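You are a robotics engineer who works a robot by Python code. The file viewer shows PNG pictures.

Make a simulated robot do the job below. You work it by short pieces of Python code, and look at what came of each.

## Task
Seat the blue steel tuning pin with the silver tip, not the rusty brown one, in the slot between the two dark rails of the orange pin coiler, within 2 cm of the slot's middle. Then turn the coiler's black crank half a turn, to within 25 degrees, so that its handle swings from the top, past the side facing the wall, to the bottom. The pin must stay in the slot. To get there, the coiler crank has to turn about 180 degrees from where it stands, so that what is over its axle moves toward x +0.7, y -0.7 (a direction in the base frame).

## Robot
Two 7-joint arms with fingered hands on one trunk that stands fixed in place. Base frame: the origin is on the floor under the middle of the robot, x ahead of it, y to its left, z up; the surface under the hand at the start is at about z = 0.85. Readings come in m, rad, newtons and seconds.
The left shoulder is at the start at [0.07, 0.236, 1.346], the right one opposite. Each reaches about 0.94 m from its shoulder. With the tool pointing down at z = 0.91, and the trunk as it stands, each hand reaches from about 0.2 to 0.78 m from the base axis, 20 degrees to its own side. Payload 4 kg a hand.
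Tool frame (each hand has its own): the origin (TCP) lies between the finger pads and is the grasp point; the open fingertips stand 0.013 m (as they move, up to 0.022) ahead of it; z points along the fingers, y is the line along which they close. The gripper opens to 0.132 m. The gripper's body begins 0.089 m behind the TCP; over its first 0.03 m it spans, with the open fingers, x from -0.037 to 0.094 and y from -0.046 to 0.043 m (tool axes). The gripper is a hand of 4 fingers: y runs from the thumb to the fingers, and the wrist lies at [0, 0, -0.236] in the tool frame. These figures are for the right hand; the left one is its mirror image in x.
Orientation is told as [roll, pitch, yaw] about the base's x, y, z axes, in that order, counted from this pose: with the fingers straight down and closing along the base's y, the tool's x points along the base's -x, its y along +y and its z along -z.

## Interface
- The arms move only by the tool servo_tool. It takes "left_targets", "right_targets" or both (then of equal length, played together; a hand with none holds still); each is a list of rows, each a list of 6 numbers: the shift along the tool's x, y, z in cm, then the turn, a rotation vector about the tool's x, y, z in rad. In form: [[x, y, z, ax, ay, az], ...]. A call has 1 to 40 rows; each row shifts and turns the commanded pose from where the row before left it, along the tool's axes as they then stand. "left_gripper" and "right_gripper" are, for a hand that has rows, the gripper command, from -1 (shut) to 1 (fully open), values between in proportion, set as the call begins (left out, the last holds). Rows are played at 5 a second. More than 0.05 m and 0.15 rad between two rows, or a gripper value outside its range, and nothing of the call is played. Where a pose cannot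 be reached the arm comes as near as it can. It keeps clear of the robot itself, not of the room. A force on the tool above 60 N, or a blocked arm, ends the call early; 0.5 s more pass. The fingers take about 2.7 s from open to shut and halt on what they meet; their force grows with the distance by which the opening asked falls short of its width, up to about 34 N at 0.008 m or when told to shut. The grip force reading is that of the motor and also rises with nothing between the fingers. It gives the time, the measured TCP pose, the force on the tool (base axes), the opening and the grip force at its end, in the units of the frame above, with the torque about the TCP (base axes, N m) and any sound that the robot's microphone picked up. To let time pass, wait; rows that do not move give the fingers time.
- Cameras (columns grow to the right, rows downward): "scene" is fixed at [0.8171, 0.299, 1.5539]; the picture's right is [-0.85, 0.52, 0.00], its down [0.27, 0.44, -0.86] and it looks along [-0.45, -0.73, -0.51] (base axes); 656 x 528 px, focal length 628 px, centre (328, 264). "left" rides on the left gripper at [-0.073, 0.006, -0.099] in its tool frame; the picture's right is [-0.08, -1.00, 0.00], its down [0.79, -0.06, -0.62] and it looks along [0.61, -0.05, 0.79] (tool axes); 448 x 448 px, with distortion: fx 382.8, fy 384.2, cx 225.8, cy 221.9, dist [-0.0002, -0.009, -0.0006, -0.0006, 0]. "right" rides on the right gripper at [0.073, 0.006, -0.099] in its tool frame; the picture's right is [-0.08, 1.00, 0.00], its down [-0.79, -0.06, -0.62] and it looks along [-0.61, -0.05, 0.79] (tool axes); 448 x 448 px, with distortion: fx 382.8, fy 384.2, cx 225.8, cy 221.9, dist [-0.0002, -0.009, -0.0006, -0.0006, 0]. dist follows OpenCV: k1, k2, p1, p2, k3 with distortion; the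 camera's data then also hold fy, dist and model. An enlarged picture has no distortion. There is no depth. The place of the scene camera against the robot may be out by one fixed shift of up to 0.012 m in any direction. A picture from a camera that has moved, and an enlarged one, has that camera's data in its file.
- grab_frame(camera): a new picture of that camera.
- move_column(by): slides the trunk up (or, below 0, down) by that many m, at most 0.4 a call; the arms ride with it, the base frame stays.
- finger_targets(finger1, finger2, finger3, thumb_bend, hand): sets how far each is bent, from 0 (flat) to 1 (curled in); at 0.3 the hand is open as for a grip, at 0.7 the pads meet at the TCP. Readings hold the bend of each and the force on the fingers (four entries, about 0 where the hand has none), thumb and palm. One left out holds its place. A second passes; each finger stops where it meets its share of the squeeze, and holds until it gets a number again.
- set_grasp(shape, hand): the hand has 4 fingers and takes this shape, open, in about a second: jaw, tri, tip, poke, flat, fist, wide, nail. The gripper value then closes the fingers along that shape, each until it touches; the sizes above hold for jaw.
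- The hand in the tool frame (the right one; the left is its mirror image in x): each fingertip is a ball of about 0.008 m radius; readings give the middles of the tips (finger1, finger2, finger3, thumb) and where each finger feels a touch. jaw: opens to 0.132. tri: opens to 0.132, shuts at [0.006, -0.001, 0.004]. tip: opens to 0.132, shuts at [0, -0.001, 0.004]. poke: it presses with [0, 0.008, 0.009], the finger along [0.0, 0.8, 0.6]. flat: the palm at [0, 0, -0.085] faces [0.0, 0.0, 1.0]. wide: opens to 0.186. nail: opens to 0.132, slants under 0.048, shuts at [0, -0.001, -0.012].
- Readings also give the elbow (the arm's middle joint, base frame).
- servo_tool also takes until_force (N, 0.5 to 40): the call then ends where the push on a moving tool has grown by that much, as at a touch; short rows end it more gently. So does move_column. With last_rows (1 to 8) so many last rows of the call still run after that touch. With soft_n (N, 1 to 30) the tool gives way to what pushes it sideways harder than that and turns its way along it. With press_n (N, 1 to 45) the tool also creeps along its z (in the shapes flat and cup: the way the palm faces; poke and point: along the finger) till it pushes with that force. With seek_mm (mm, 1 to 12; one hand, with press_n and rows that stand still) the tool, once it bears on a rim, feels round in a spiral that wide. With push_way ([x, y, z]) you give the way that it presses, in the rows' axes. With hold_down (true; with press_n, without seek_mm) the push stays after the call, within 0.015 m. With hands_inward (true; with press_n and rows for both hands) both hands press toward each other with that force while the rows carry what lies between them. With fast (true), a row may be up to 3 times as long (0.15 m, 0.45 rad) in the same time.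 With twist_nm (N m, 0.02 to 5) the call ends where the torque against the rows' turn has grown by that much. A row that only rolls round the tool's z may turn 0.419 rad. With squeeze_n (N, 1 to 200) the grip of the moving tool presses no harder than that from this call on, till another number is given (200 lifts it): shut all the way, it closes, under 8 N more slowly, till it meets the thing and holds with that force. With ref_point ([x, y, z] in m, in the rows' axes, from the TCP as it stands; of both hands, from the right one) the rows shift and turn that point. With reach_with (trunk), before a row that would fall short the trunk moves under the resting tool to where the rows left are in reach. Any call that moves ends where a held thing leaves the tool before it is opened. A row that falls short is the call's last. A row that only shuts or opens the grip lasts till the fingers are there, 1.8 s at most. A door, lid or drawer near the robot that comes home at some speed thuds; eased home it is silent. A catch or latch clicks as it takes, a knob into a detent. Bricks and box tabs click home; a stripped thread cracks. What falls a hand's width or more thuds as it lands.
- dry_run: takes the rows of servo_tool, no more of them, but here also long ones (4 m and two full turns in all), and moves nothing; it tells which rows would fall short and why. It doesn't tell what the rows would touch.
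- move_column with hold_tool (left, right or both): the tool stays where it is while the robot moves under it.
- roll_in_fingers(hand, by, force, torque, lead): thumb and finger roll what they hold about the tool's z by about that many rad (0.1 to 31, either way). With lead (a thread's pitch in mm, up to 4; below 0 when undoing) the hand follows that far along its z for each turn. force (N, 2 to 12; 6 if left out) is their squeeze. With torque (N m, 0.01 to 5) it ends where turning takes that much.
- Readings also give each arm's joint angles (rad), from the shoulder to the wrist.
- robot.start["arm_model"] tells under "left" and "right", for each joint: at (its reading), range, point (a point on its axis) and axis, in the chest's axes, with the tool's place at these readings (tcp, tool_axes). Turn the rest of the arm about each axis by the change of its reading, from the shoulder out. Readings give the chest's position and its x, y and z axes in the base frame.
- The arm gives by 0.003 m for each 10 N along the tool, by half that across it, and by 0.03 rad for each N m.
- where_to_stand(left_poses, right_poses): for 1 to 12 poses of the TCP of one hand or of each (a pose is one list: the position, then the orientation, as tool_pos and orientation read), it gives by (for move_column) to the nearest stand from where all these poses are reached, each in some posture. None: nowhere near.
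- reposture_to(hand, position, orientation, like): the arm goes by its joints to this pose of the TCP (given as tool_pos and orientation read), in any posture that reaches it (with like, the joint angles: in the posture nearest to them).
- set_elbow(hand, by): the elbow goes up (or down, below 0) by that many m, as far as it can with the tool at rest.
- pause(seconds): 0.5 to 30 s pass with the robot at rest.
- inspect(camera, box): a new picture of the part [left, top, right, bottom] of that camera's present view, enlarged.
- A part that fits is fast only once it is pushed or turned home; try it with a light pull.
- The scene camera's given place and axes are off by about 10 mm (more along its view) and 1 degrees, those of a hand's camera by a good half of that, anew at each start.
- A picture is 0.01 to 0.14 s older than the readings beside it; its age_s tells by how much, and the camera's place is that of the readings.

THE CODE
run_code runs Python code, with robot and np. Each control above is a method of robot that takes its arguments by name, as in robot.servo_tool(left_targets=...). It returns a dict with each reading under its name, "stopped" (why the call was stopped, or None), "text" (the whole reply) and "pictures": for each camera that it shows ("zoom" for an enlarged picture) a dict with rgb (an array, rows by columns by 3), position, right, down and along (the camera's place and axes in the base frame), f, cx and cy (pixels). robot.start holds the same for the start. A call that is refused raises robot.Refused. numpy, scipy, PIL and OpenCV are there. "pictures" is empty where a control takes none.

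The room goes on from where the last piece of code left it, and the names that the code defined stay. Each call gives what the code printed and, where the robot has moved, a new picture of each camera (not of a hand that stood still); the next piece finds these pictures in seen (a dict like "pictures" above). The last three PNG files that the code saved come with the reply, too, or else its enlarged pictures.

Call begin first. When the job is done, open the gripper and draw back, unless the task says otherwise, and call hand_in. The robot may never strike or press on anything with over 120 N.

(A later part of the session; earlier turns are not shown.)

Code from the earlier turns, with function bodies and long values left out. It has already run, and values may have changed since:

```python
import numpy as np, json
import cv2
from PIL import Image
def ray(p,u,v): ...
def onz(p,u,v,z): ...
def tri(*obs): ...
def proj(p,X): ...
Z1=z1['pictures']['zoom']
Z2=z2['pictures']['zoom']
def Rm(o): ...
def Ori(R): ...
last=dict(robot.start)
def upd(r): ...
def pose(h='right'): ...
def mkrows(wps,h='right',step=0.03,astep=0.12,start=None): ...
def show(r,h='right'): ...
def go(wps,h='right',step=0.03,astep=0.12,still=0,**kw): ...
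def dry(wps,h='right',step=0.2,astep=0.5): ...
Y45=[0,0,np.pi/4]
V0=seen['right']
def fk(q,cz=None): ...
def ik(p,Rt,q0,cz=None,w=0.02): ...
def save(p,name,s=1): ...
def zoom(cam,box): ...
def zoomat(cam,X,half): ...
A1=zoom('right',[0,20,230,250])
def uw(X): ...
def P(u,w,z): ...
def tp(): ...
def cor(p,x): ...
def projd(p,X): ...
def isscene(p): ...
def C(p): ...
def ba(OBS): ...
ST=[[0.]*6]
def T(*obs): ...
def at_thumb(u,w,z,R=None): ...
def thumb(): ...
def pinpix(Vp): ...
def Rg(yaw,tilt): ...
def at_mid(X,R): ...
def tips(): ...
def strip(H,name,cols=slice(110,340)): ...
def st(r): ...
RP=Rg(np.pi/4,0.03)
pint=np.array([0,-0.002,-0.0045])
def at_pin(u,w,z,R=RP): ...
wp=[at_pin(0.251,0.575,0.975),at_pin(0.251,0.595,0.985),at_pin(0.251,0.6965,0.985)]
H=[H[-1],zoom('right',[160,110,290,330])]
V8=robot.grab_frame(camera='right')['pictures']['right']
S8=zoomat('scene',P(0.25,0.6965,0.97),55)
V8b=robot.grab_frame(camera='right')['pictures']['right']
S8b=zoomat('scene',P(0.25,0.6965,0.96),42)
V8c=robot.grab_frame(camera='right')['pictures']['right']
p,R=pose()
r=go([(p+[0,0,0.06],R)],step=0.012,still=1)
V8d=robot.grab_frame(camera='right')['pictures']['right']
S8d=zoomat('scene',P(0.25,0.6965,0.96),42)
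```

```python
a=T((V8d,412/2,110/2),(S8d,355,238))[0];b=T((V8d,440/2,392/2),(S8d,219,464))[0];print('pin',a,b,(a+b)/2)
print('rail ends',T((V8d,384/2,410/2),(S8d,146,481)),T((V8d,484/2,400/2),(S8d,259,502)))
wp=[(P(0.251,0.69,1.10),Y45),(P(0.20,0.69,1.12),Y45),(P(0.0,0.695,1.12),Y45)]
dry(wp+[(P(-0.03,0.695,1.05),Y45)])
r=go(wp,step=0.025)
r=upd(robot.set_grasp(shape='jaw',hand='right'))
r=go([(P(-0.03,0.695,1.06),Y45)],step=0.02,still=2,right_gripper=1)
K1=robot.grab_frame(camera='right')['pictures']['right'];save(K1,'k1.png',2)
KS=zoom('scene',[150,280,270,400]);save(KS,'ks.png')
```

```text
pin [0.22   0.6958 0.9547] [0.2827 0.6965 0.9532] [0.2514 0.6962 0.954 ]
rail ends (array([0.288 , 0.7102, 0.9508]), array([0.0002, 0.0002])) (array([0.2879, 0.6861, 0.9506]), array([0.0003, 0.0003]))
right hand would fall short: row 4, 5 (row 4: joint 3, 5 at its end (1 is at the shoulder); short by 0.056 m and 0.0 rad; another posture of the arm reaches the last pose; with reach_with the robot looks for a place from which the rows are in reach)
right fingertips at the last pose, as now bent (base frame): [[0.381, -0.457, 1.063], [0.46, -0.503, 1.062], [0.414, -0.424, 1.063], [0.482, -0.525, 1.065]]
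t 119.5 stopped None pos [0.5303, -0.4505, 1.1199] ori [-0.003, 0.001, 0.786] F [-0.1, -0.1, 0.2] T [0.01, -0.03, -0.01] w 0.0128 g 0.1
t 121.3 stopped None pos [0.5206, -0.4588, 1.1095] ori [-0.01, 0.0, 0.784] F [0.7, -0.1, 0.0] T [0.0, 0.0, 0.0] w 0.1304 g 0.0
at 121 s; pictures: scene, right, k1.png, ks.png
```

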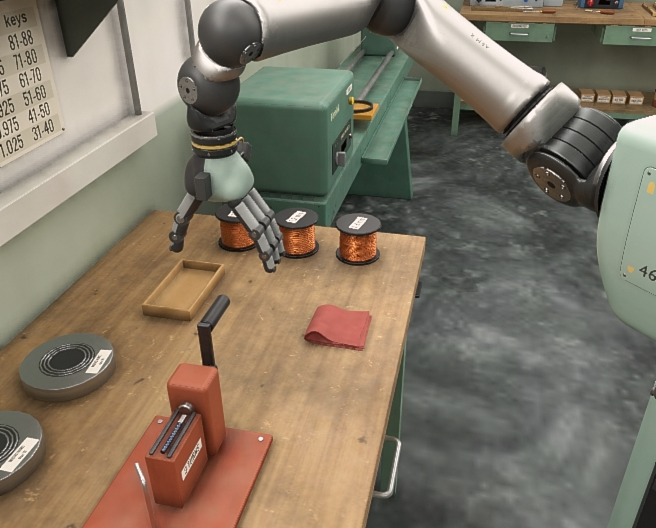

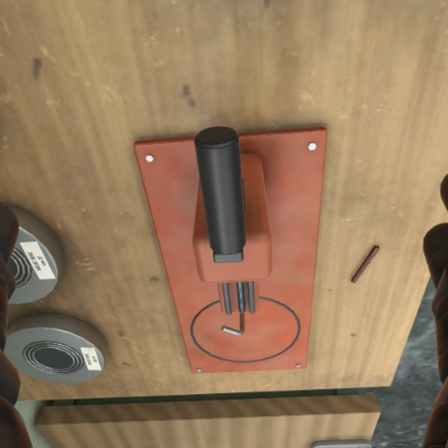

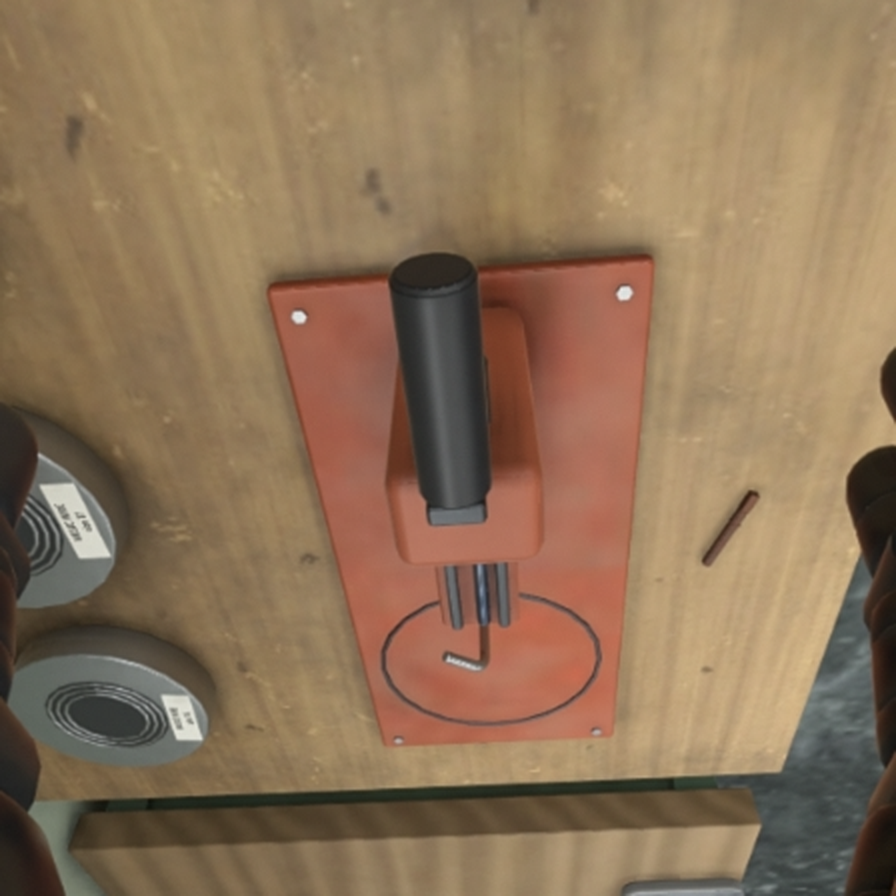

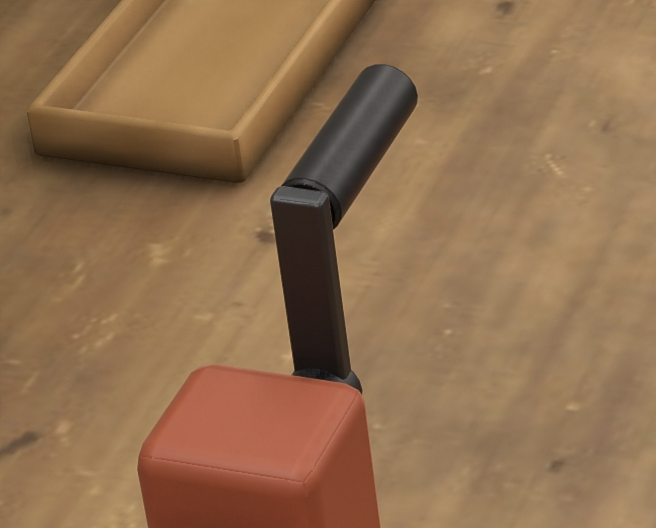

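```python
print(r['text'][-700:])
print('handle end',T((K1,433/2,273/2),(V0,227,237),(Z2,54,208)))
print('crank top',T((K1,457/2,516/2),(KS,301,196),(Z2,141,279)))
for z in(1.028,1.032): print([uw(onz(C(K1),a/2,b/2,z)) for a,b in [(390,277),(478,272),(421,490),(491,485)]])
def crop(p,box,s):
    return cv2.resize(p['rgb'][box[1]:box[3],box[0]:box[2]],None,fx=s,fy=s,interpolation=cv2.INTER_CUBIC)
def circ(u,w,z,r_): return [P(u,w+r_*np.sin(a),z+r_*np.cos(a)) for a in np.linspace(0,2*np.pi,40)]
def draw(p,curves,box,s):
    im=crop(p,box,s).copy();c=C(p)
    for cv_,col in curves:
        pts=np.array([(projd(c,X)-box[:2]+0.5)*s for X in cv_]).round().astype(np.int32)
        cv2.polylines(im,[pts],False,col,1,cv2.LINE_AA)
    return im
AW,AZ,RC=0.6975,0.959,0.07
curves=[(circ(0.134,AW,AZ,0.012),(0,255,0)),(circ(0.157,AW,AZ,0.012),(0,255,255)),(circ(0.056,AW,AZ+RC,0.011),(255,255,0)),(circ(0.124,AW,AZ+RC,0.011),(255,255,0)),(circ(0.212,AW,AZ,0.0105),(255,0,255))]
Image.fromarray(np.hstack([draw(Z2,curves,np.array([20,150,200,330]),3),draw(A1,curves,np.array([0,0,180,180]),3)])).save('d1.png')
Image.fromarray(draw(Z1,curves,np.array([200,10,400,310]),3)).save('d2.png')
```

```text
right_bend: [0.3, 0.3, 0.3, 0.31]
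right_finger forces: [0.0, 0.1, 0.0, 0.1, 0.1, 0.0]
right_fingertips: [[0.0229, 0.0732, 0.0048], [0.0002, 0.0736, 0.0052], [-0.023, 0.0747, 0.0052], [-0.0005, -0.0751, 0.0031]]
right_joint angles: [2.574, 0.841, -2.573, 1.525, -1.456, 0.592, -0.387]
right_elbow: [0.2221, -0.4832, 1.4199]
right hand out of reach, approached as far as the arm can: row 2 (row 2: joint 3, 5 at its end (1 is at the shoulder); short by 0.018 m and 0.0 rad)
right joints allow a turn about the tool's z of: [3.316, -2.618]
trunk travel left (down, up): [-0.707, 0.233]
chest position: [0.0039, -0.0004, 1.2276]
chest axes: [[1.0, 0.0, -0.003], [0.0, 1.0, 0.0005], [0.003, -0.0005, 1.0]]
handle end (array([0.0562, 0.6965, 1.0307]), array([0.0002, 0.0002, 0.0002]))
crank top (array([0.1295, 0.6968, 1.038 ]), array([0.0004, 0.0002, 0.0004]))
[array([0.058 , 0.7071, 1.028 ]), array([0.0584, 0.6857, 1.028 ]), array([0.1278, 0.7072, 1.028 ]), array([0.1275, 0.6861, 1.028 ])]
[array([0.056 , 0.7066, 1.032 ]), array([0.0565, 0.6857, 1.032 ]), array([0.1242, 0.7066, 1.032 ]), array([0.1239, 0.6861, 1.032 ])]
at 121 s; pictures: d1.png, d2.png
```

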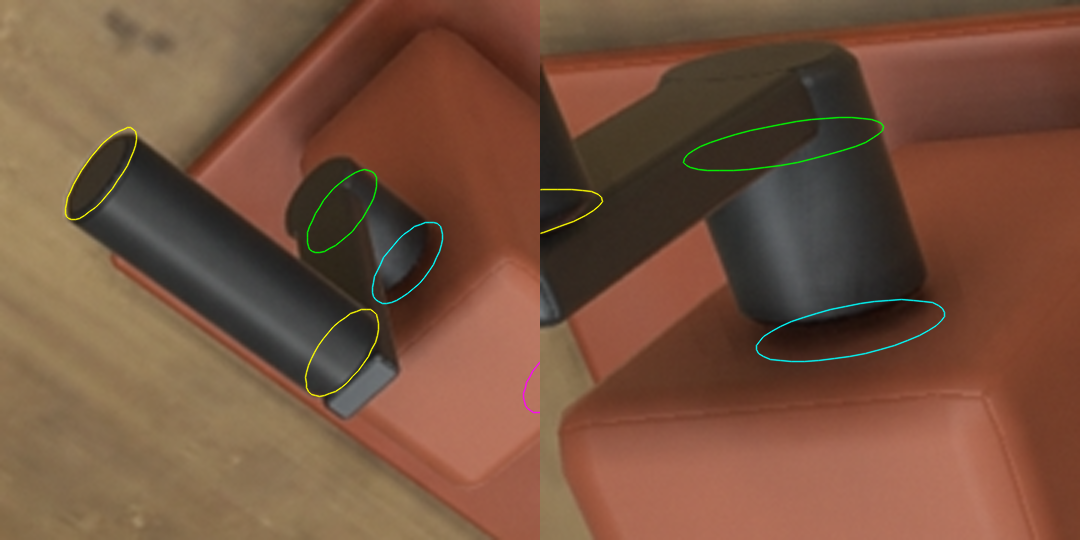

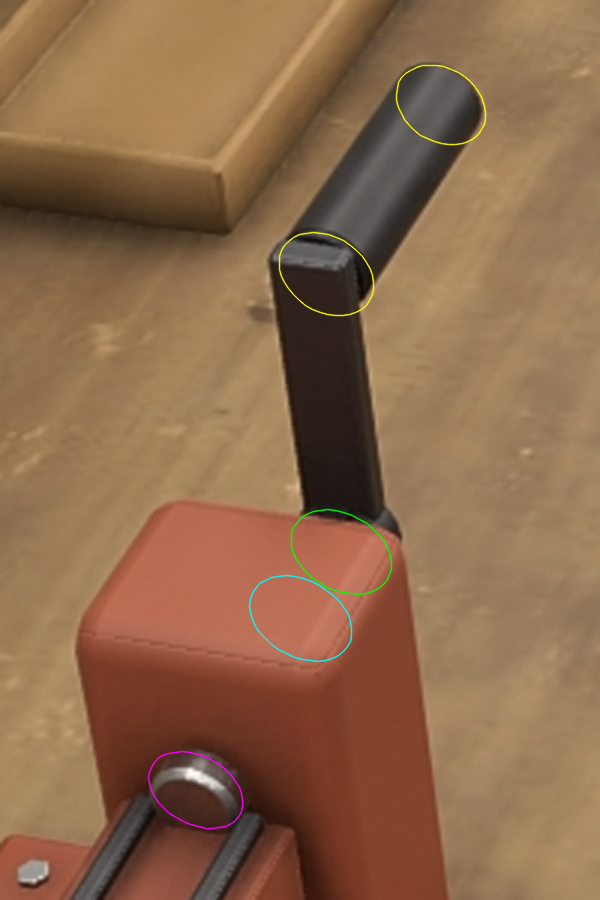

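```python
AW,AZ,RC=0.697,0.9603,0.0702
def hp(a,u=0.081): return P(u,AW+RC*np.sin(a),AZ+RC*np.cos(a))
qn=np.array(last['right_joint angles'])
for cz in (1.227,1.27,1.31,1.35):
  for tl in (0,0.25):
    q=qn.copy();out=[]
    for X,t in [(hp(0)+[0,0,0.07],tl),(hp(0),tl),(hp(np.pi/4),tl),(hp(np.pi/2),tl),(hp(3*np.pi/4),tl),(hp(np.pi),tl)]:
        q,e,m,el=ik(X,Rg(np.pi/4,-t),q,cz);out.append((round(e,3),round(m,2)))
    print(cz,tl,[(float(a),float(b)) for a,b in out],q.round(2))
print(robot.where_to_stand(right_poses=[[float(x) for x in hp(a)]+Y45 for a in np.linspace(0,np.pi,5)])['text'])
```

```text
1.227 0 [(0.0, 0.01), (0.0, 0.1), (0.0, 0.12), (0.0, 0.15), (0.0, 0.19), (0.0, 0.2)] [ 1.89  0.97 -2.16  1.48 -1.26  0.21 -0.3 ]
1.227 0.25 [(0.0, 0.06), (0.0, 0.1), (0.0, 0.12), (0.0, 0.17), (0.0, 0.2), (0.0, 0.2)] [ 1.86  1.05 -2.08  1.72 -1.26 -0.14 -0.14]
1.27 0 [(0.0, 0.09), (0.0, 0.13), (0.0, 0.15), (0.0, 0.19), (0.0, 0.23), (0.0, 0.24)] [ 1.74  0.97 -2.07  1.43 -1.23  0.15 -0.32]
1.27 0.25 [(0.0, 0.08), (0.0, 0.12), (0.0, 0.15), (0.0, 0.21), (0.0, 0.25), (0.0, 0.25)] [ 1.69  1.05 -1.98  1.68 -1.22 -0.22 -0.17]
1.31 0 [(0.0, 0.11), (0.0, 0.16), (0.0, 0.18), (0.0, 0.22), (0.0, 0.26), (0.0, 0.28)] [ 1.61  0.96 -1.99  1.38 -1.19  0.09 -0.35]
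1.31 0.25 [(0.0, 0.1), (0.0, 0.15), (0.0, 0.19), (0.0, 0.25), (0.0, 0.29), (0.0, 0.29)] [ 1.53  1.04 -1.88  1.62 -1.17 -0.28 -0.22]
1.35 0 [(0.0, 0.14), (0.0, 0.19), (0.0, 0.21), (0.0, 0.25), (0.0, 0.3), (0.0, 0.32)] [ 1.47  0.94 -1.91  1.31 -1.15  0.05 -0.39]
1.35 0.25 [(0.0, 0.13), (0.0, 0.19), (0.0, 0.23), (0.0, 0.29), (0.0, 0.34), (0.0, 0.34)] [ 1.37  1.02 -1.77  1.55 -1.12 -0.34 -0.28]
by: 0.0
at 121 s; pictures: scene
```

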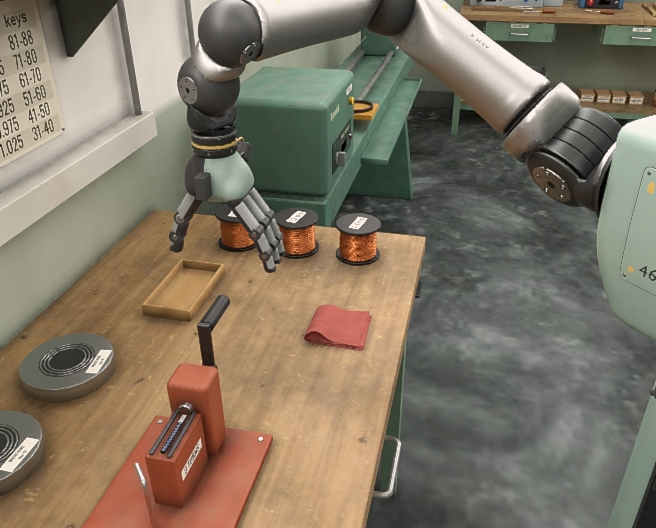

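```python
r=upd(robot.move_column(by=0.10));show(r)
arc=[(hp(a),Y45) for a in np.linspace(0,np.pi,9)]
dry([(hp(0)+[0,0,0.07],Y45)]+arc+[(hp(np.pi,0.02),Y45),(hp(0,0.02)+[0,0,0.05],Y45)])
r=go([(hp(0)+[0,0,0.07],Y45)],step=0.02,still=2,right_gripper=-0.1,squeeze_n=10);print(uw(pose()[0]),r['right_joint angles'],r['right_fingertips']);print(r['text'][-500:])
```

```text
t 123.1 stopped None pos [0.5205, -0.4601, 1.208] ori [-0.008, 0.0, 0.784] F [-0.1, -0.9, -0.2] T [0.01, 0.01, 0.05] w 0.1304 g 0.0
every row is in reach
right fingertips at the last pose, as now bent (base frame): [[0.439, -0.442, 1.076], [0.455, -0.425, 1.076], [0.471, -0.409, 1.077], [0.56, -0.531, 1.079]]
t 125.1 stopped None pos [0.5497, -0.4342, 1.1015] ori [-0.005, -0.005, 0.784] F [-0.7, 1.2, 0.0] T [0.0, 0.01, -0.02] w 0.0627 g 3.7
[0.0817 0.6957 1.1015] [2.299, 0.874, -2.461, 1.55, -1.279, 0.442, -0.244] [[0.0231, 0.0364, 0.0046], [0.0, 0.0362, 0.0043], [-0.0232, 0.0379, 0.0056], [0.0, -0.0438, 0.0045]]
ger forces: [0.0, 0.0, 0.0, 0.1, 0.0, 0.0]
right_fingertips: [[0.0231, 0.0364, 0.0046], [0.0, 0.0362, 0.0043], [-0.0232, 0.0379, 0.0056], [0.0, -0.0438, 0.0045]]
right_joint angles: [2.299, 0.874, -2.461, 1.55, -1.279, 0.442, -0.244]
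right_elbow: [0.2641, -0.4903, 1.4707]
right joints allow a turn about the tool's z of: [3.316, -2.793]
trunk travel left (down, up): [-0.807, 0.133]
chest position: [0.004, -0.0009, 1.3264]
chest axes: [[1.0, 0.0, -0.003], [0.0, 1.0, 0.0007], [0.003, -0.0007, 1.0]]
at 125 s; pictures: scene, right, left
```

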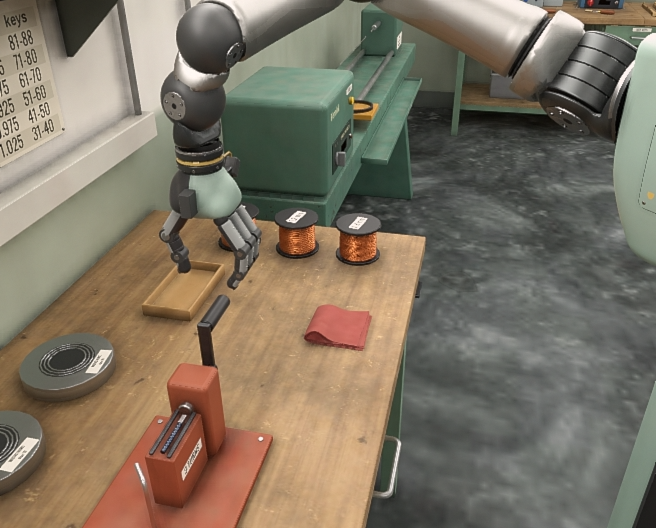

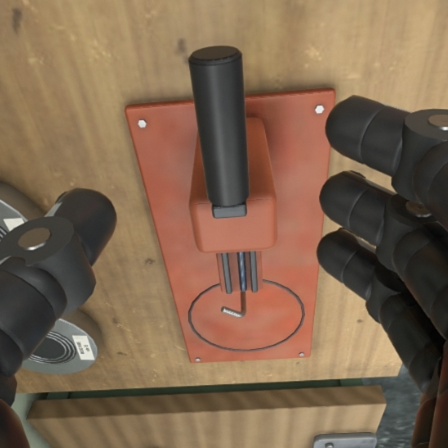

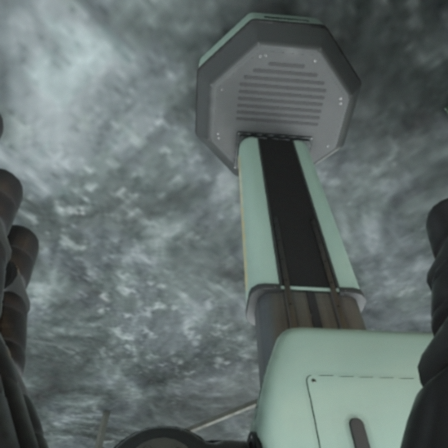

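```python
gh=np.array([0,-0.001,0.003]);RY=Rm(Y45)
def at_h(a,R=RY,u=0.081,dz=0): return (hp(a,u)+[0,0,dz]-R@gh,R)
r=go([at_h(0,dz=0.02)],step=0.015,right_gripper=-0.35,still=3)
r=go([at_h(0)],step=0.005,until_force=4,still=1)
p,R=pose();print(uw(p+R@gh),r['right_fingertips'])
r=upd(robot.servo_tool(right_targets=ST*8,right_gripper=-1,squeeze_n=10));show(r);print(r['right_finger forces'],r.get('right_touch'),r['right_fingertips'])
KS=zoom('scene',[140,230,290,400]);save(KS,'ks.png')
```

```text
t 126.6 stopped None pos [0.5508, -0.4337, 1.0541] ori [0.006, -0.004, 0.785] F [-0.1, -0.3, 0.4] T [-0.01, 0.04, -0.04] w 0.0429 g 0.1
t 128.1 stopped None pos [0.5486, -0.4354, 1.0335] ori [-0.005, 0.004, 0.784] F [0.1, 0.5, -0.4] T [-0.02, -0.01, 0.01] w 0.0434 g 0.1
[0.08   0.6968 1.0305] [[0.0234, 0.0295, 0.0054], [0.0001, 0.0292, 0.0048], [-0.0232, 0.03, 0.0056], [-0.0008, -0.0302, 0.0031]]
t 131.1 stopped None pos [0.5489, -0.4354, 1.0331] ori [-0.003, 0.006, 0.785] F [1.1, 0.2, -0.4] T [-0.02, -0.01, 0.02] w 0.0195 g 9.9
[2.7, 3.1, 2.9, 0.1, 8.7, 0.1] [[0.0216, 0.0086, 0.0034], [0.0002, 0.0088, 0.004], [-0.0225, 0.0097, 0.0044], [-0.0005, -0.013, 0.0035]] [[0.023, 0.0161, 0.0043], [0.0002, 0.0151, 0.0056], [-0.024, 0.0147, 0.0047], [0.0004, -0.0206, 0.0029]]
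at 131 s; pictures: scene, right, ks.png
```

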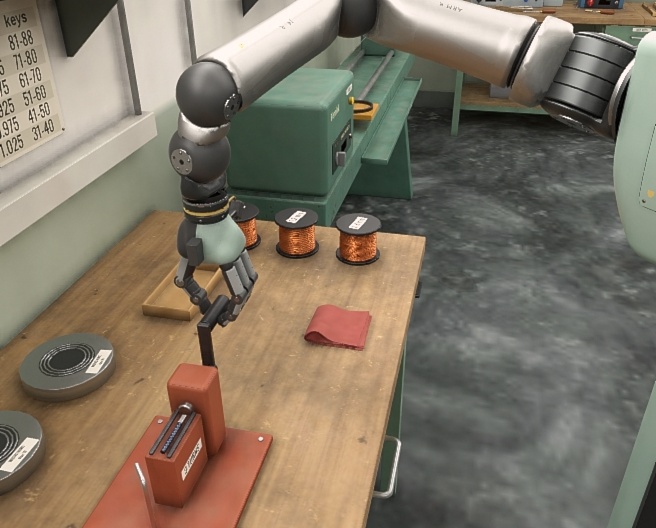

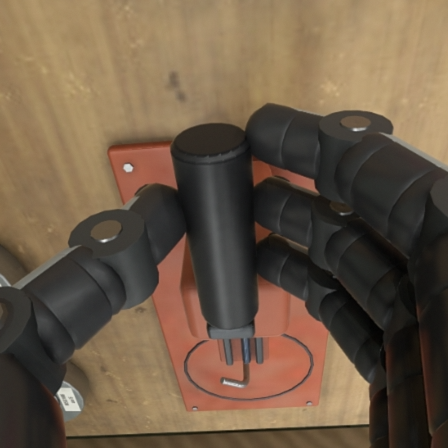

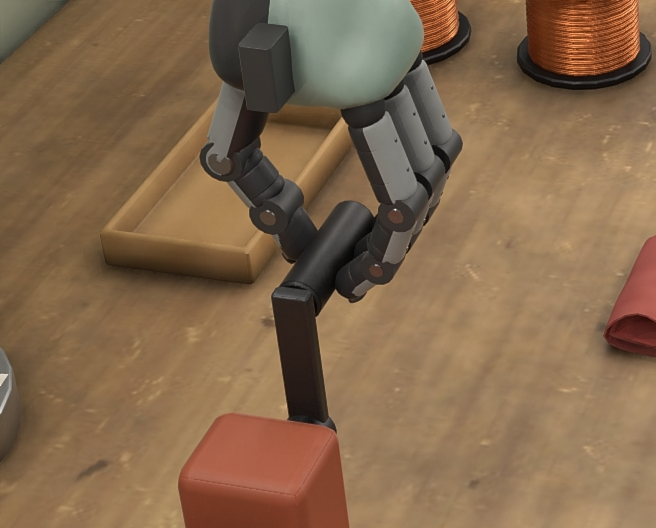

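```python
gh=np.array([0,-0.002,0.0035])
def turn(a0,a1,n=None,**kw):
    n=n or max(1,int(round(abs(a1-a0)/4)))
    wp=[at_h(np.radians(a),u=0.0805) for a in np.linspace(a0,a1,n+1)[1:]]
    r=go(wp,step=0.02,still=2,**kw)
    p,R=pose();c=uw(p+R@gh)
    print('angle',np.degrees(np.arctan2(c[1]-AW,c[2]-AZ)).round(1),'rad',np.hypot(c[1]-AW,c[2]-AZ).round(4),'Fuwz',uw(np.array(r['right_wrist_force'])),'Tuwz',uw(np.array(r['right_wrist_torque'])))
    print(r['right_finger forces'],r.get('right_touch'),r['right_fingertips'])
    if 'heard' in r['text']: print([l for l in r['text'].splitlines() if 'heard' in l])
    return r
r=turn(0,20,until_force=15)
KS=zoom('scene',[110,230,290,420]);save(KS,'ks.png')
```

```text
t 132.7 stopped None pos [0.5648, -0.4526, 1.0312] ori [0.003, -0.004, 0.789] F [-1.9, 0.5, 1.5] T [0.07, 0.04, 0.01] w 0.0189 g 9.6
angle 19.9 rad 0.0717 Fuwz [-0.9899 -1.6971  1.5   ] Tuwz [0.0778 0.0212 0.01  ]
[3.1, 3.6, 3.4, 0.0, 7.9, 0.1] [[0.0227, 0.0094, 0.0052], [-0.0005, 0.0093, 0.0065], [-0.0233, 0.0088, 0.0057], [0.0005, -0.0132, 0.0041]] [[0.0227, 0.0156, 0.0039], [0.0002, 0.0151, 0.0056], [-0.024, 0.0147, 0.0047], [0.0004, -0.0206, 0.0029]]
at 133 s; pictures: scene, right, ks.png
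```

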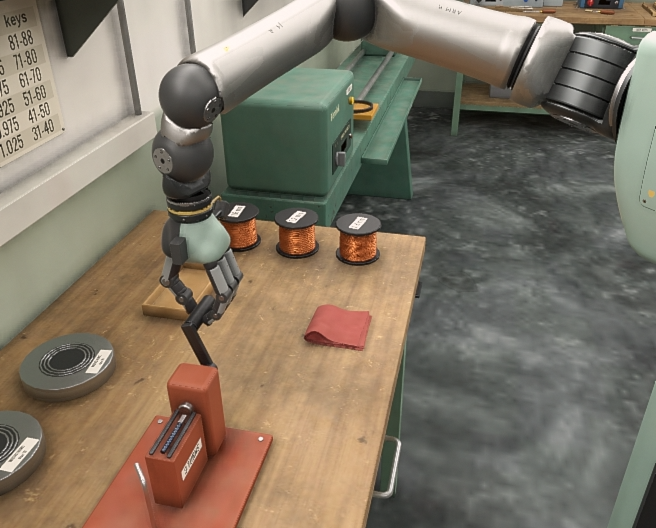

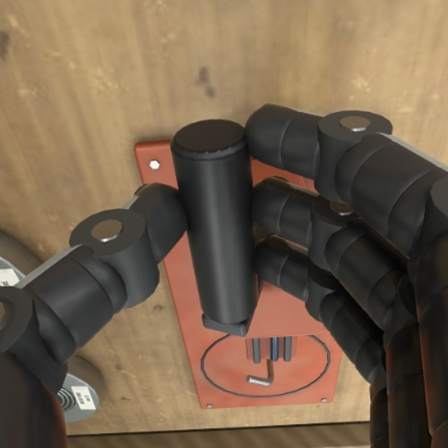

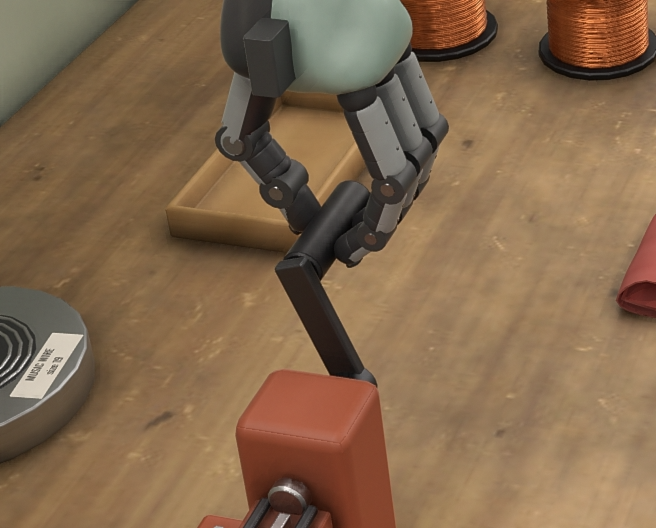

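```python
r=turn(20,55,until_force=15)
KS=zoom('scene',[110,230,290,420]);save(KS,'ks.png')
```

```text
t 135.1 stopped None pos [0.5871, -0.4753, 1.0008] ori [-0.001, 0.004, 0.785] F [-3.2, 0.4, 0.8] T [0.07, 0.06, -0.04] w 0.0186 g 10.0
angle 56.7 rad 0.0673 Fuwz [-1.9799 -2.5456  0.8   ] Tuwz [ 0.0919  0.0071 -0.04  ]
[2.6, 3.0, 2.8, 0.0, 6.6, 0.0] [[0.0231, 0.0079, 0.003], [-0.0004, 0.0088, 0.0022], [-0.0224, 0.0088, 0.0025], [-0.0002, -0.0108, 0.0006]] [[0.0227, 0.0156, 0.0039], [0.0002, 0.0151, 0.0056], [-0.024, 0.0147, 0.0047], [-0.0001, -0.0173, 0.003]]
at 135 s; pictures: scene, right, ks.png
```

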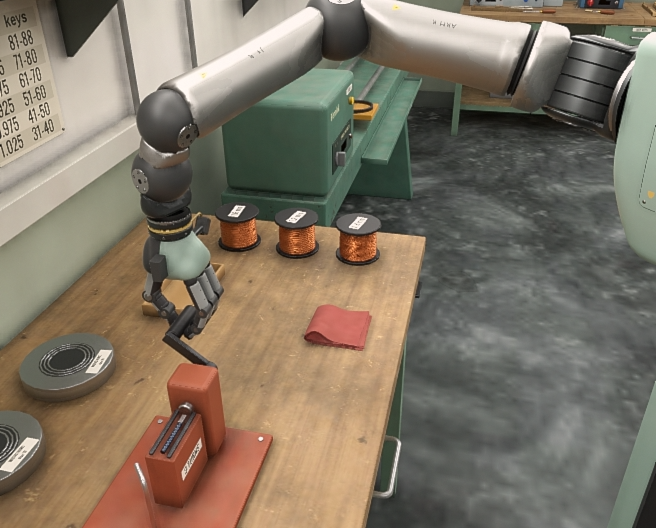

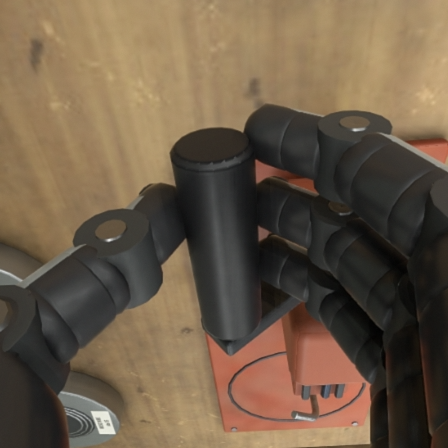

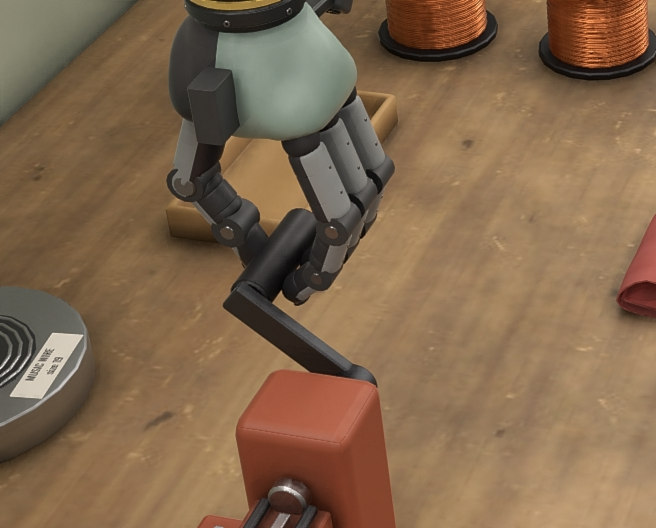

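```python
r=turn(55,90,until_force=15)
KS=zoom('scene',[110,260,290,450]);save(KS,'ks.png')
```

```text
t 137.3 stopped stopped in row 9 (right hand): the held thing left the tool; the commanded pose is now the measured one pos [0.6001, -0.4842, 0.9734] ori [-0.003, 0.004, 0.785] F [-1.1, 0.1, -3.3] T [-0.03, -0.03, 0.01] w 0.0065 g 10.7
angle 82.4 rad 0.0724 Fuwz [-0.7071 -0.8485 -3.3   ] Tuwz [-0.0424  0.      0.01  ]
[1.5, 0.0, 1.6, 0.0, 0.0, 0.0] [[0.023, 0.0128, -0.009], None, [-0.023, 0.0128, -0.01], None] [[0.0235, 0.0063, 0.0033], [0.0001, 0.0074, 0.0041], [-0.0237, 0.007, 0.0038], [-0.0002, -0.0071, -0.0004]]
at 138 s; pictures: scene, right, ks.png
```

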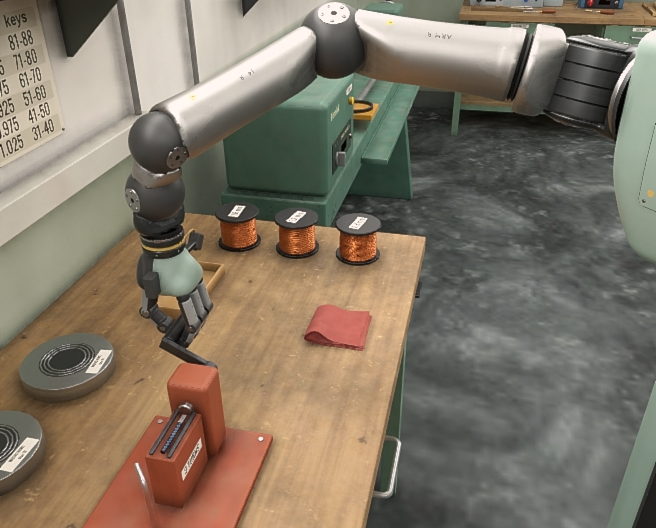

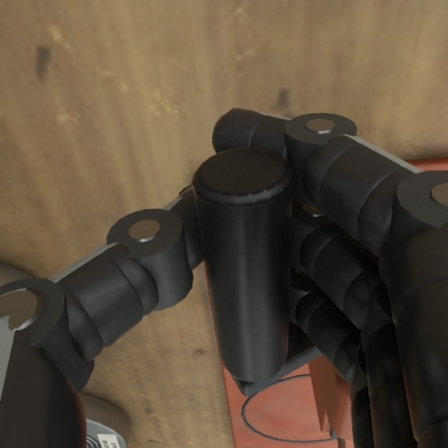

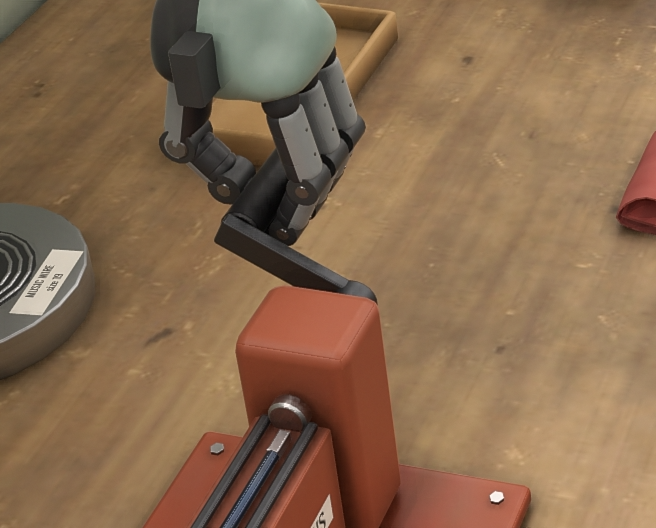

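```python
r=upd(robot.servo_tool(right_targets=ST*6,right_gripper=-0.3));show(r);print(r['right_finger forces'],r['right_fingertips'])
K2=robot.grab_frame(camera='right')['pictures']['right'];save(K2,'k2.png',2)
KS=zoom('scene',[130,280,260,410])
def overlay(p,angs,name,s=1):
    cur=[]
    for a,col in zip(angs,[(255,0,0),(0,255,0),(0,160,255)]):
        c=uw(hp(np.radians(a)))
        cur+=[(circ(0.056,c[1],c[2],0.0105),col),(circ(0.124,c[1],c[2],0.0105),col)]
    h_,w_=p['rgb'].shape[:2]
    Image.fromarray(draw(p,cur,np.array([0,0,w_,h_]),s)).save(name)
overlay(K2,[60,66,72],'k2.png',2);overlay(KS,[60,66,72],'ks.png',1)
for a0,a1,t0,t1 in [(66,123,-0.6,0.4),(123,180,-0.6,0.4)]:
    dry([at_h(np.radians(a0+(a1-a0)*s_),Rg(np.pi/4,t0+(t1-t0)*s_)) for s_ in np.linspace(0,1,6)],step=0.05,astep=0.15)
```

```text
t 139.7 stopped None pos [0.5993, -0.4837, 0.9756] ori [-0.002, 0.002, 0.785] F [-0.1, -0.5, 0.2] T [-0.01, 0.03, 0.02] w 0.0455 g 0.1
[0.0, 0.1, 0.0, 0.0, 0.0, 0.0] [[0.0234, 0.0307, 0.0052], [-0.0002, 0.0311, 0.004], [-0.0231, 0.0315, 0.0051], [0.0, -0.0314, 0.004]]
right hand would fall short: row 14 (row 14: joint 3 at its end (1 is at the shoulder); short by 0.006 m and 0.087 rad; another posture of the arm reaches the last pose; with reach_with the robot looks for a place from which the rows are in reach)
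right fingertips at the last pose, as now bent (base frame): [[0.554, -0.472, 0.934], [0.57, -0.456, 0.934], [0.587, -0.439, 0.934], [0.612, -0.497, 0.91]]
every row is in reach
right fingertips at the last pose, as now bent (base frame): [[0.512, -0.43, 0.901], [0.529, -0.414, 0.901], [0.545, -0.398, 0.901], [0.57, -0.455, 0.878]]
at 140 s; pictures: scene, right, k2.png, ks.png
```

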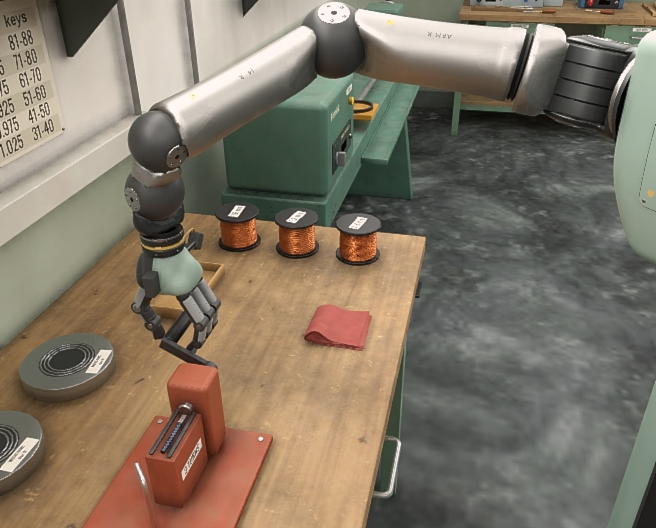

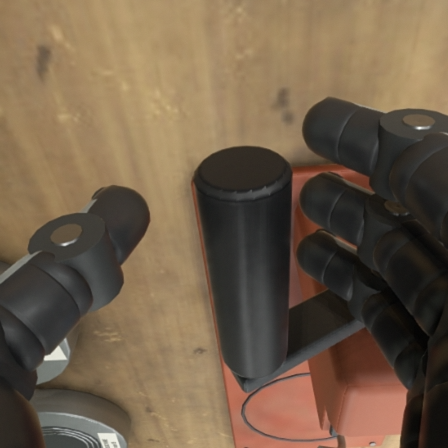

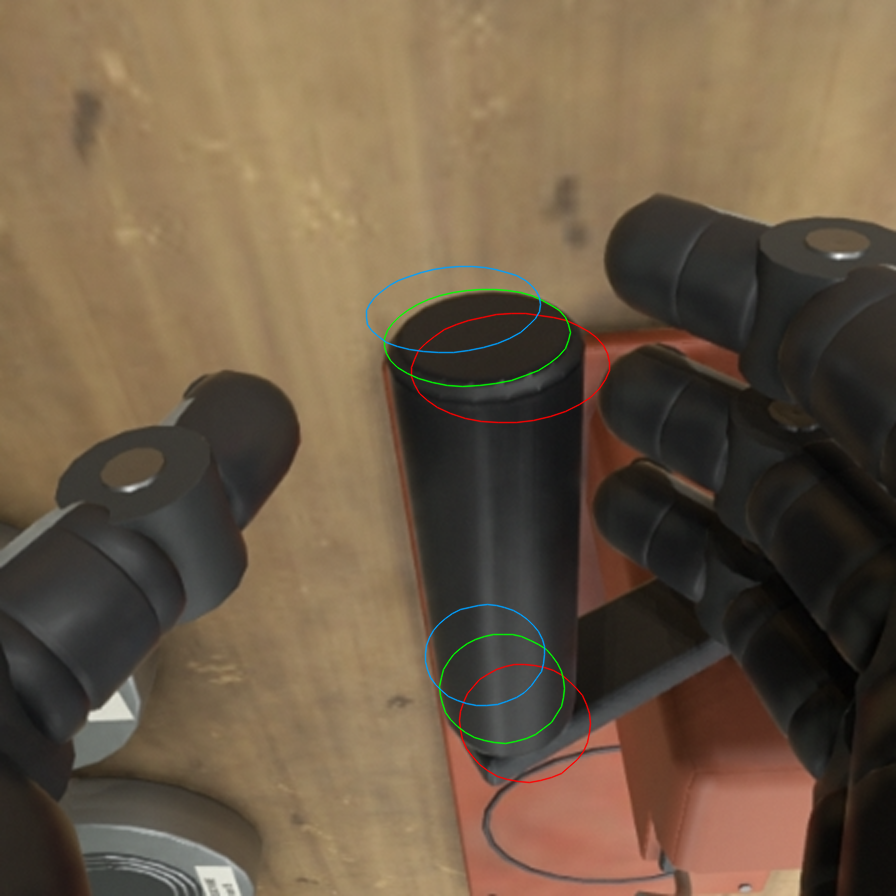

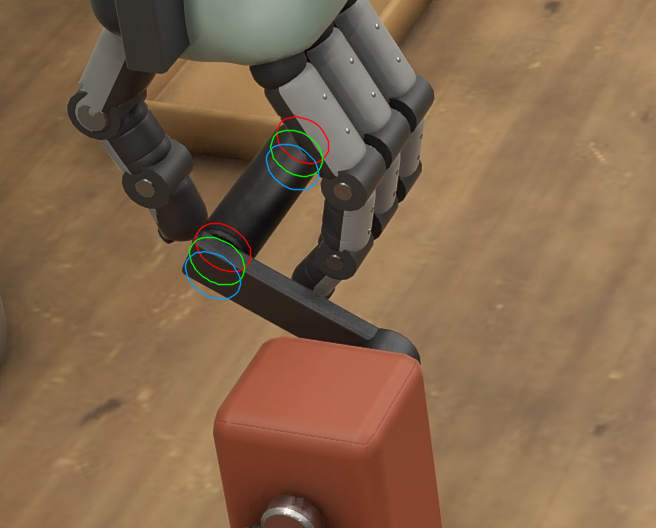

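```python
gh=np.array([0,-0.0015,0.0045]);UH=0.080
def at_t(a,t,dz=0,u=UH): return at_h(np.radians(a),Rg(np.pi/4,t),u=u,dz=dz)
def rep(r):
    p,R=pose();c=uw(p+R@gh)
    print('angle',np.degrees(np.arctan2(c[1]-AW,c[2]-AZ)).round(1),'rad',np.hypot(c[1]-AW,c[2]-AZ).round(4),'u',c[0].round(4),'Fuwz',uw(np.array(r['right_wrist_force'])),'Tuwz',uw(np.array(r['right_wrist_torque'])))
    print(r['right_finger forces'],r.get('right_touch'),r['right_fingertips'],r['right_joint angles'])
    print([l for l in r['text'].splitlines() if 'heard' in l or 'reach' in l])
def arcwp(a0,a1,t0,n): return [at_t(a0+(a1-a0)*s_,t0+np.radians(a1-a0)*s_) for s_ in np.linspace(0,1,n+1)[1:]]
pre=[at_t(64,t) for t in np.linspace(0,-0.65,8)]
dry(pre+arcwp(64,114,-0.65,12),step=0.05,astep=0.15)
r=go(pre,step=0.008,astep=0.1,still=2,until_force=5);rep(r)
if not r['stopped']:
    r=upd(robot.servo_tool(right_targets=ST*8,right_gripper=-1,squeeze_n=12));show(r);rep(r)
KS=zoom('scene',[130,250,290,410]);save(KS,'ks.png')
```

```text
every row is in reach
right fingertips at the last pose, as now bent (base frame): [[0.557, -0.476, 0.938], [0.573, -0.46, 0.938], [0.589, -0.444, 0.938], [0.617, -0.504, 0.925]]
t 142.7 stopped None pos [0.5913, -0.4776, 0.9941] ori [-0.647, -0.003, 0.784] F [0.3, -0.8, -0.4] T [-0.02, -0.01, 0.0] w 0.0456 g 0.1
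angle 63.6 rad 0.07 u 0.0804 Fuwz [-0.3536  0.7778 -0.4   ] Tuwz [-0.0212 -0.0071  0.    ]
[0.0, 0.0, 0.0, 0.1, 0.0, 0.0] None [[0.0234, 0.0307, 0.0052], [-0.0002, 0.0311, 0.004], [-0.0231, 0.0315, 0.0051], [-0.0003, -0.0333, 0.0044]] [1.827, 1.049, -2.145, 1.81, -1.159, -0.607, -0.065]
[]
t 145.8 stopped None pos [0.5916, -0.478, 0.9938] ori [-0.647, -0.003, 0.784] F [0.7, -0.4, 0.2] T [-0.01, -0.02, 0.02] w 0.0169 g 12.2
angle 64.0 rad 0.0703 u 0.0803 Fuwz [0.2121 0.7778 0.2   ] Tuwz [-0.0212  0.0071  0.02  ]
[3.9, 3.8, 3.6, 0.0, 12.4, 0.1] [[0.0226, 0.0093, 0.0054], [0.0002, 0.0094, 0.0053], [-0.0229, 0.0096, 0.0049], [0.0006, -0.0127, 0.0028]] [[0.0226, 0.0154, 0.0051], [-0.0001, 0.014, 0.0056], [-0.0232, 0.0139, 0.0047], [0.0003, -0.0203, 0.0039]] [1.827, 1.049, -2.145, 1.808, -1.157, -0.607, -0.066]
[]
at 146 s; pictures: scene, right, ks.png
```

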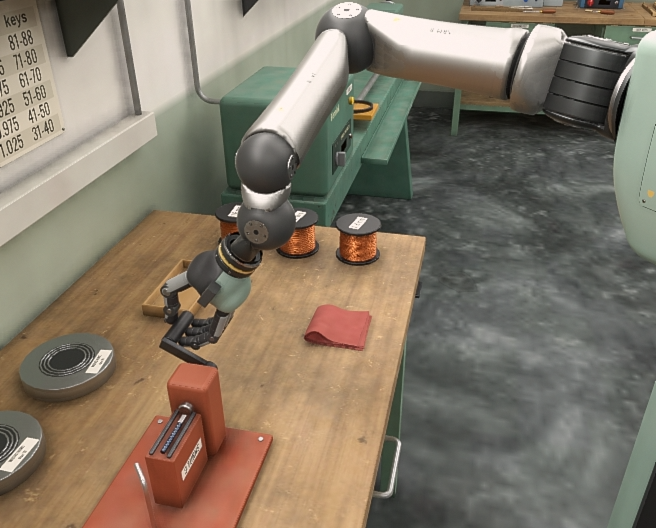

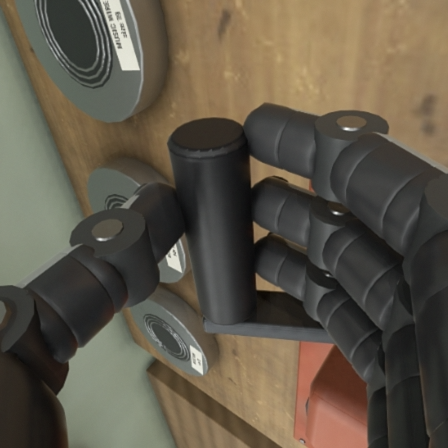

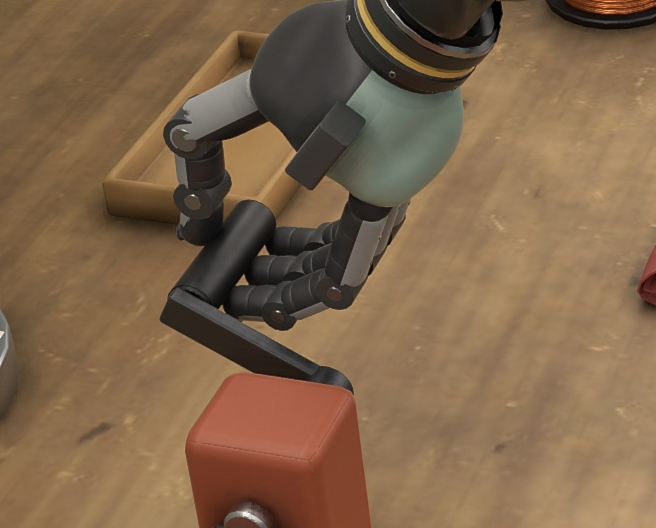

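```python
r=go(arcwp(64,114,-0.65,17),step=0.02,still=2,until_force=15);rep(r)
KS=zoom('scene',[110,280,280,450]);save(KS,'ks.png')
```

```text
t 149.9 stopped None pos [0.5953, -0.4812, 0.9373] ori [0.221, 0.004, 0.791] F [0.1, 1.4, 0.1] T [0.0, 0.02, 0.01] w 0.0175 g 12.2
angle 113.2 rad 0.0704 u 0.0807 Fuwz [ 1.0607 -0.9192  0.1   ] Tuwz [ 0.0141 -0.0141  0.01  ]
[4.2, 3.9, 4.2, 0.1, 11.7, 0.0] [[0.0231, 0.0086, 0.0042], [0.0001, 0.0087, 0.0046], [-0.0224, 0.0081, 0.0043], [-0.0002, -0.0128, 0.0021]] [[0.0226, 0.0154, 0.0051], [-0.0001, 0.014, 0.0056], [-0.0232, 0.0139, 0.0047], [0.0003, -0.0203, 0.0039]] [1.595, 0.574, -2.363, 0.576, -1.286, 0.81, -0.764]
[]
at 150 s; pictures: scene, right, ks.png
```

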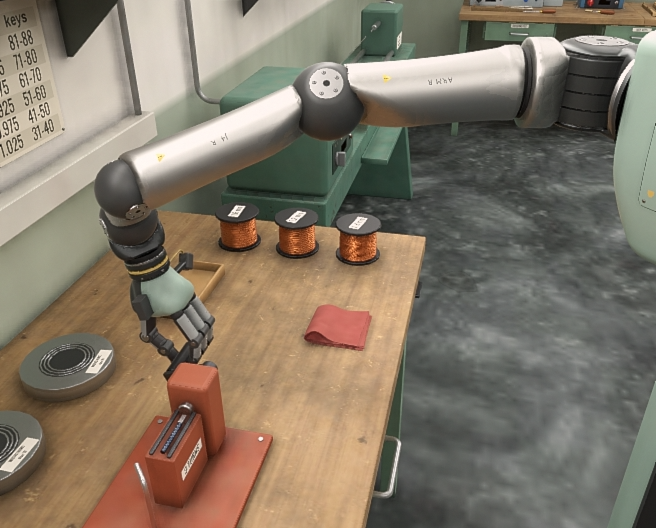

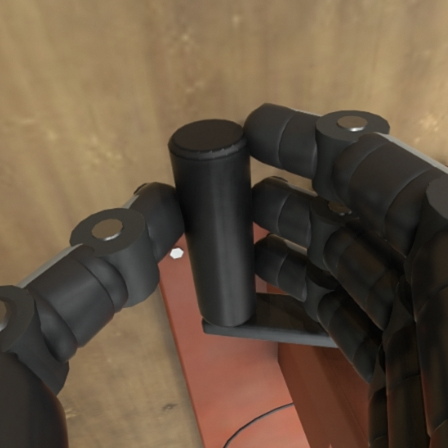

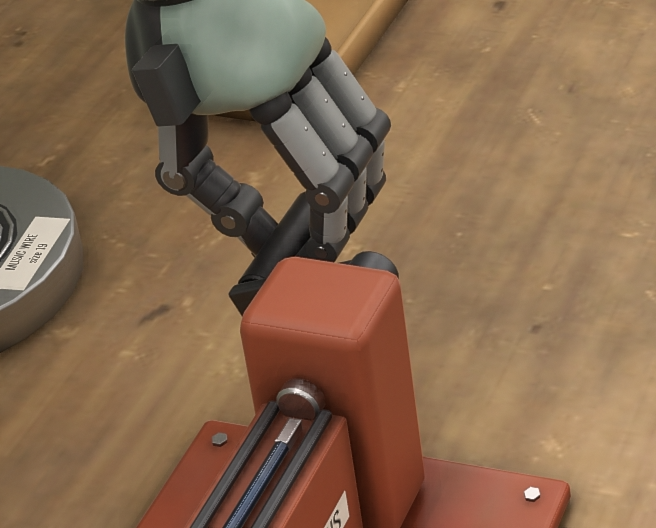

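```python
pre=[at_t(113.5,t) for t in np.linspace(0.2,-0.8,11)]
dry(pre+arcwp(113.5,180,-0.8,16),step=0.05,astep=0.15)
r=upd(robot.servo_tool(right_targets=ST*6,right_gripper=-0.35));show(r);rep(r)
r=go(pre,step=0.008,astep=0.11,still=2,until_force=5);rep(r)
K3=robot.grab_frame(camera='right')['pictures']['right'];overlay(K3,[107.5,113.5,119.5],'k3.png',2)
KS=zoom('scene',[130,280,300,450]);save(KS,'ks.png')
```

```text
every row is in reach
right fingertips at the last pose, as now bent (base frame): [[0.521, -0.442, 0.895], [0.538, -0.426, 0.895], [0.554, -0.409, 0.895], [0.561, -0.449, 0.884]]
t 153.0 stopped None pos [0.5938, -0.4805, 0.9383] ori [0.219, 0.006, 0.791] F [-0.3, 0.0, 0.4] T [0.01, -0.02, 0.0] w 0.0428 g 0.1
angle 112.9 rad 0.0686 u 0.0801 Fuwz [-0.2121 -0.2121  0.4   ] Tuwz [-0.0071  0.0212  0.    ]
[0.0, 0.0, 0.0, 0.0, 0.0, 0.1] None [[0.0225, 0.0287, 0.005], [0.0004, 0.0293, 0.0056], [-0.0225, 0.0285, 0.0042], [-0.0001, -0.031, 0.004]] [1.602, 0.585, -2.349, 0.592, -1.293, 0.791, -0.763]
[]
t 156.3 stopped None pos [0.5935, -0.4801, 0.9328] ori [-0.799, -0.001, 0.782] F [0.1, 0.5, -0.1] T [0.04, 0.02, 0.0] w 0.0428 g 0.1
angle 114.0 rad 0.0727 u 0.0802 Fuwz [ 0.4243 -0.2828 -0.1   ] Tuwz [0.0424 0.0141 0.    ]
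[0.1, 0.1, 0.1, 0.0, 0.0, 0.0] None [[0.0225, 0.0287, 0.005], [0.0004, 0.0293, 0.0056], [-0.0225, 0.0285, 0.0042], [-0.0001, -0.031, 0.004]] [1.618, 1.004, -2.15, 1.77, -0.981, -0.876, -0.07]
[]
at 156 s; pictures: scene, right, k3.png, ks.png
```

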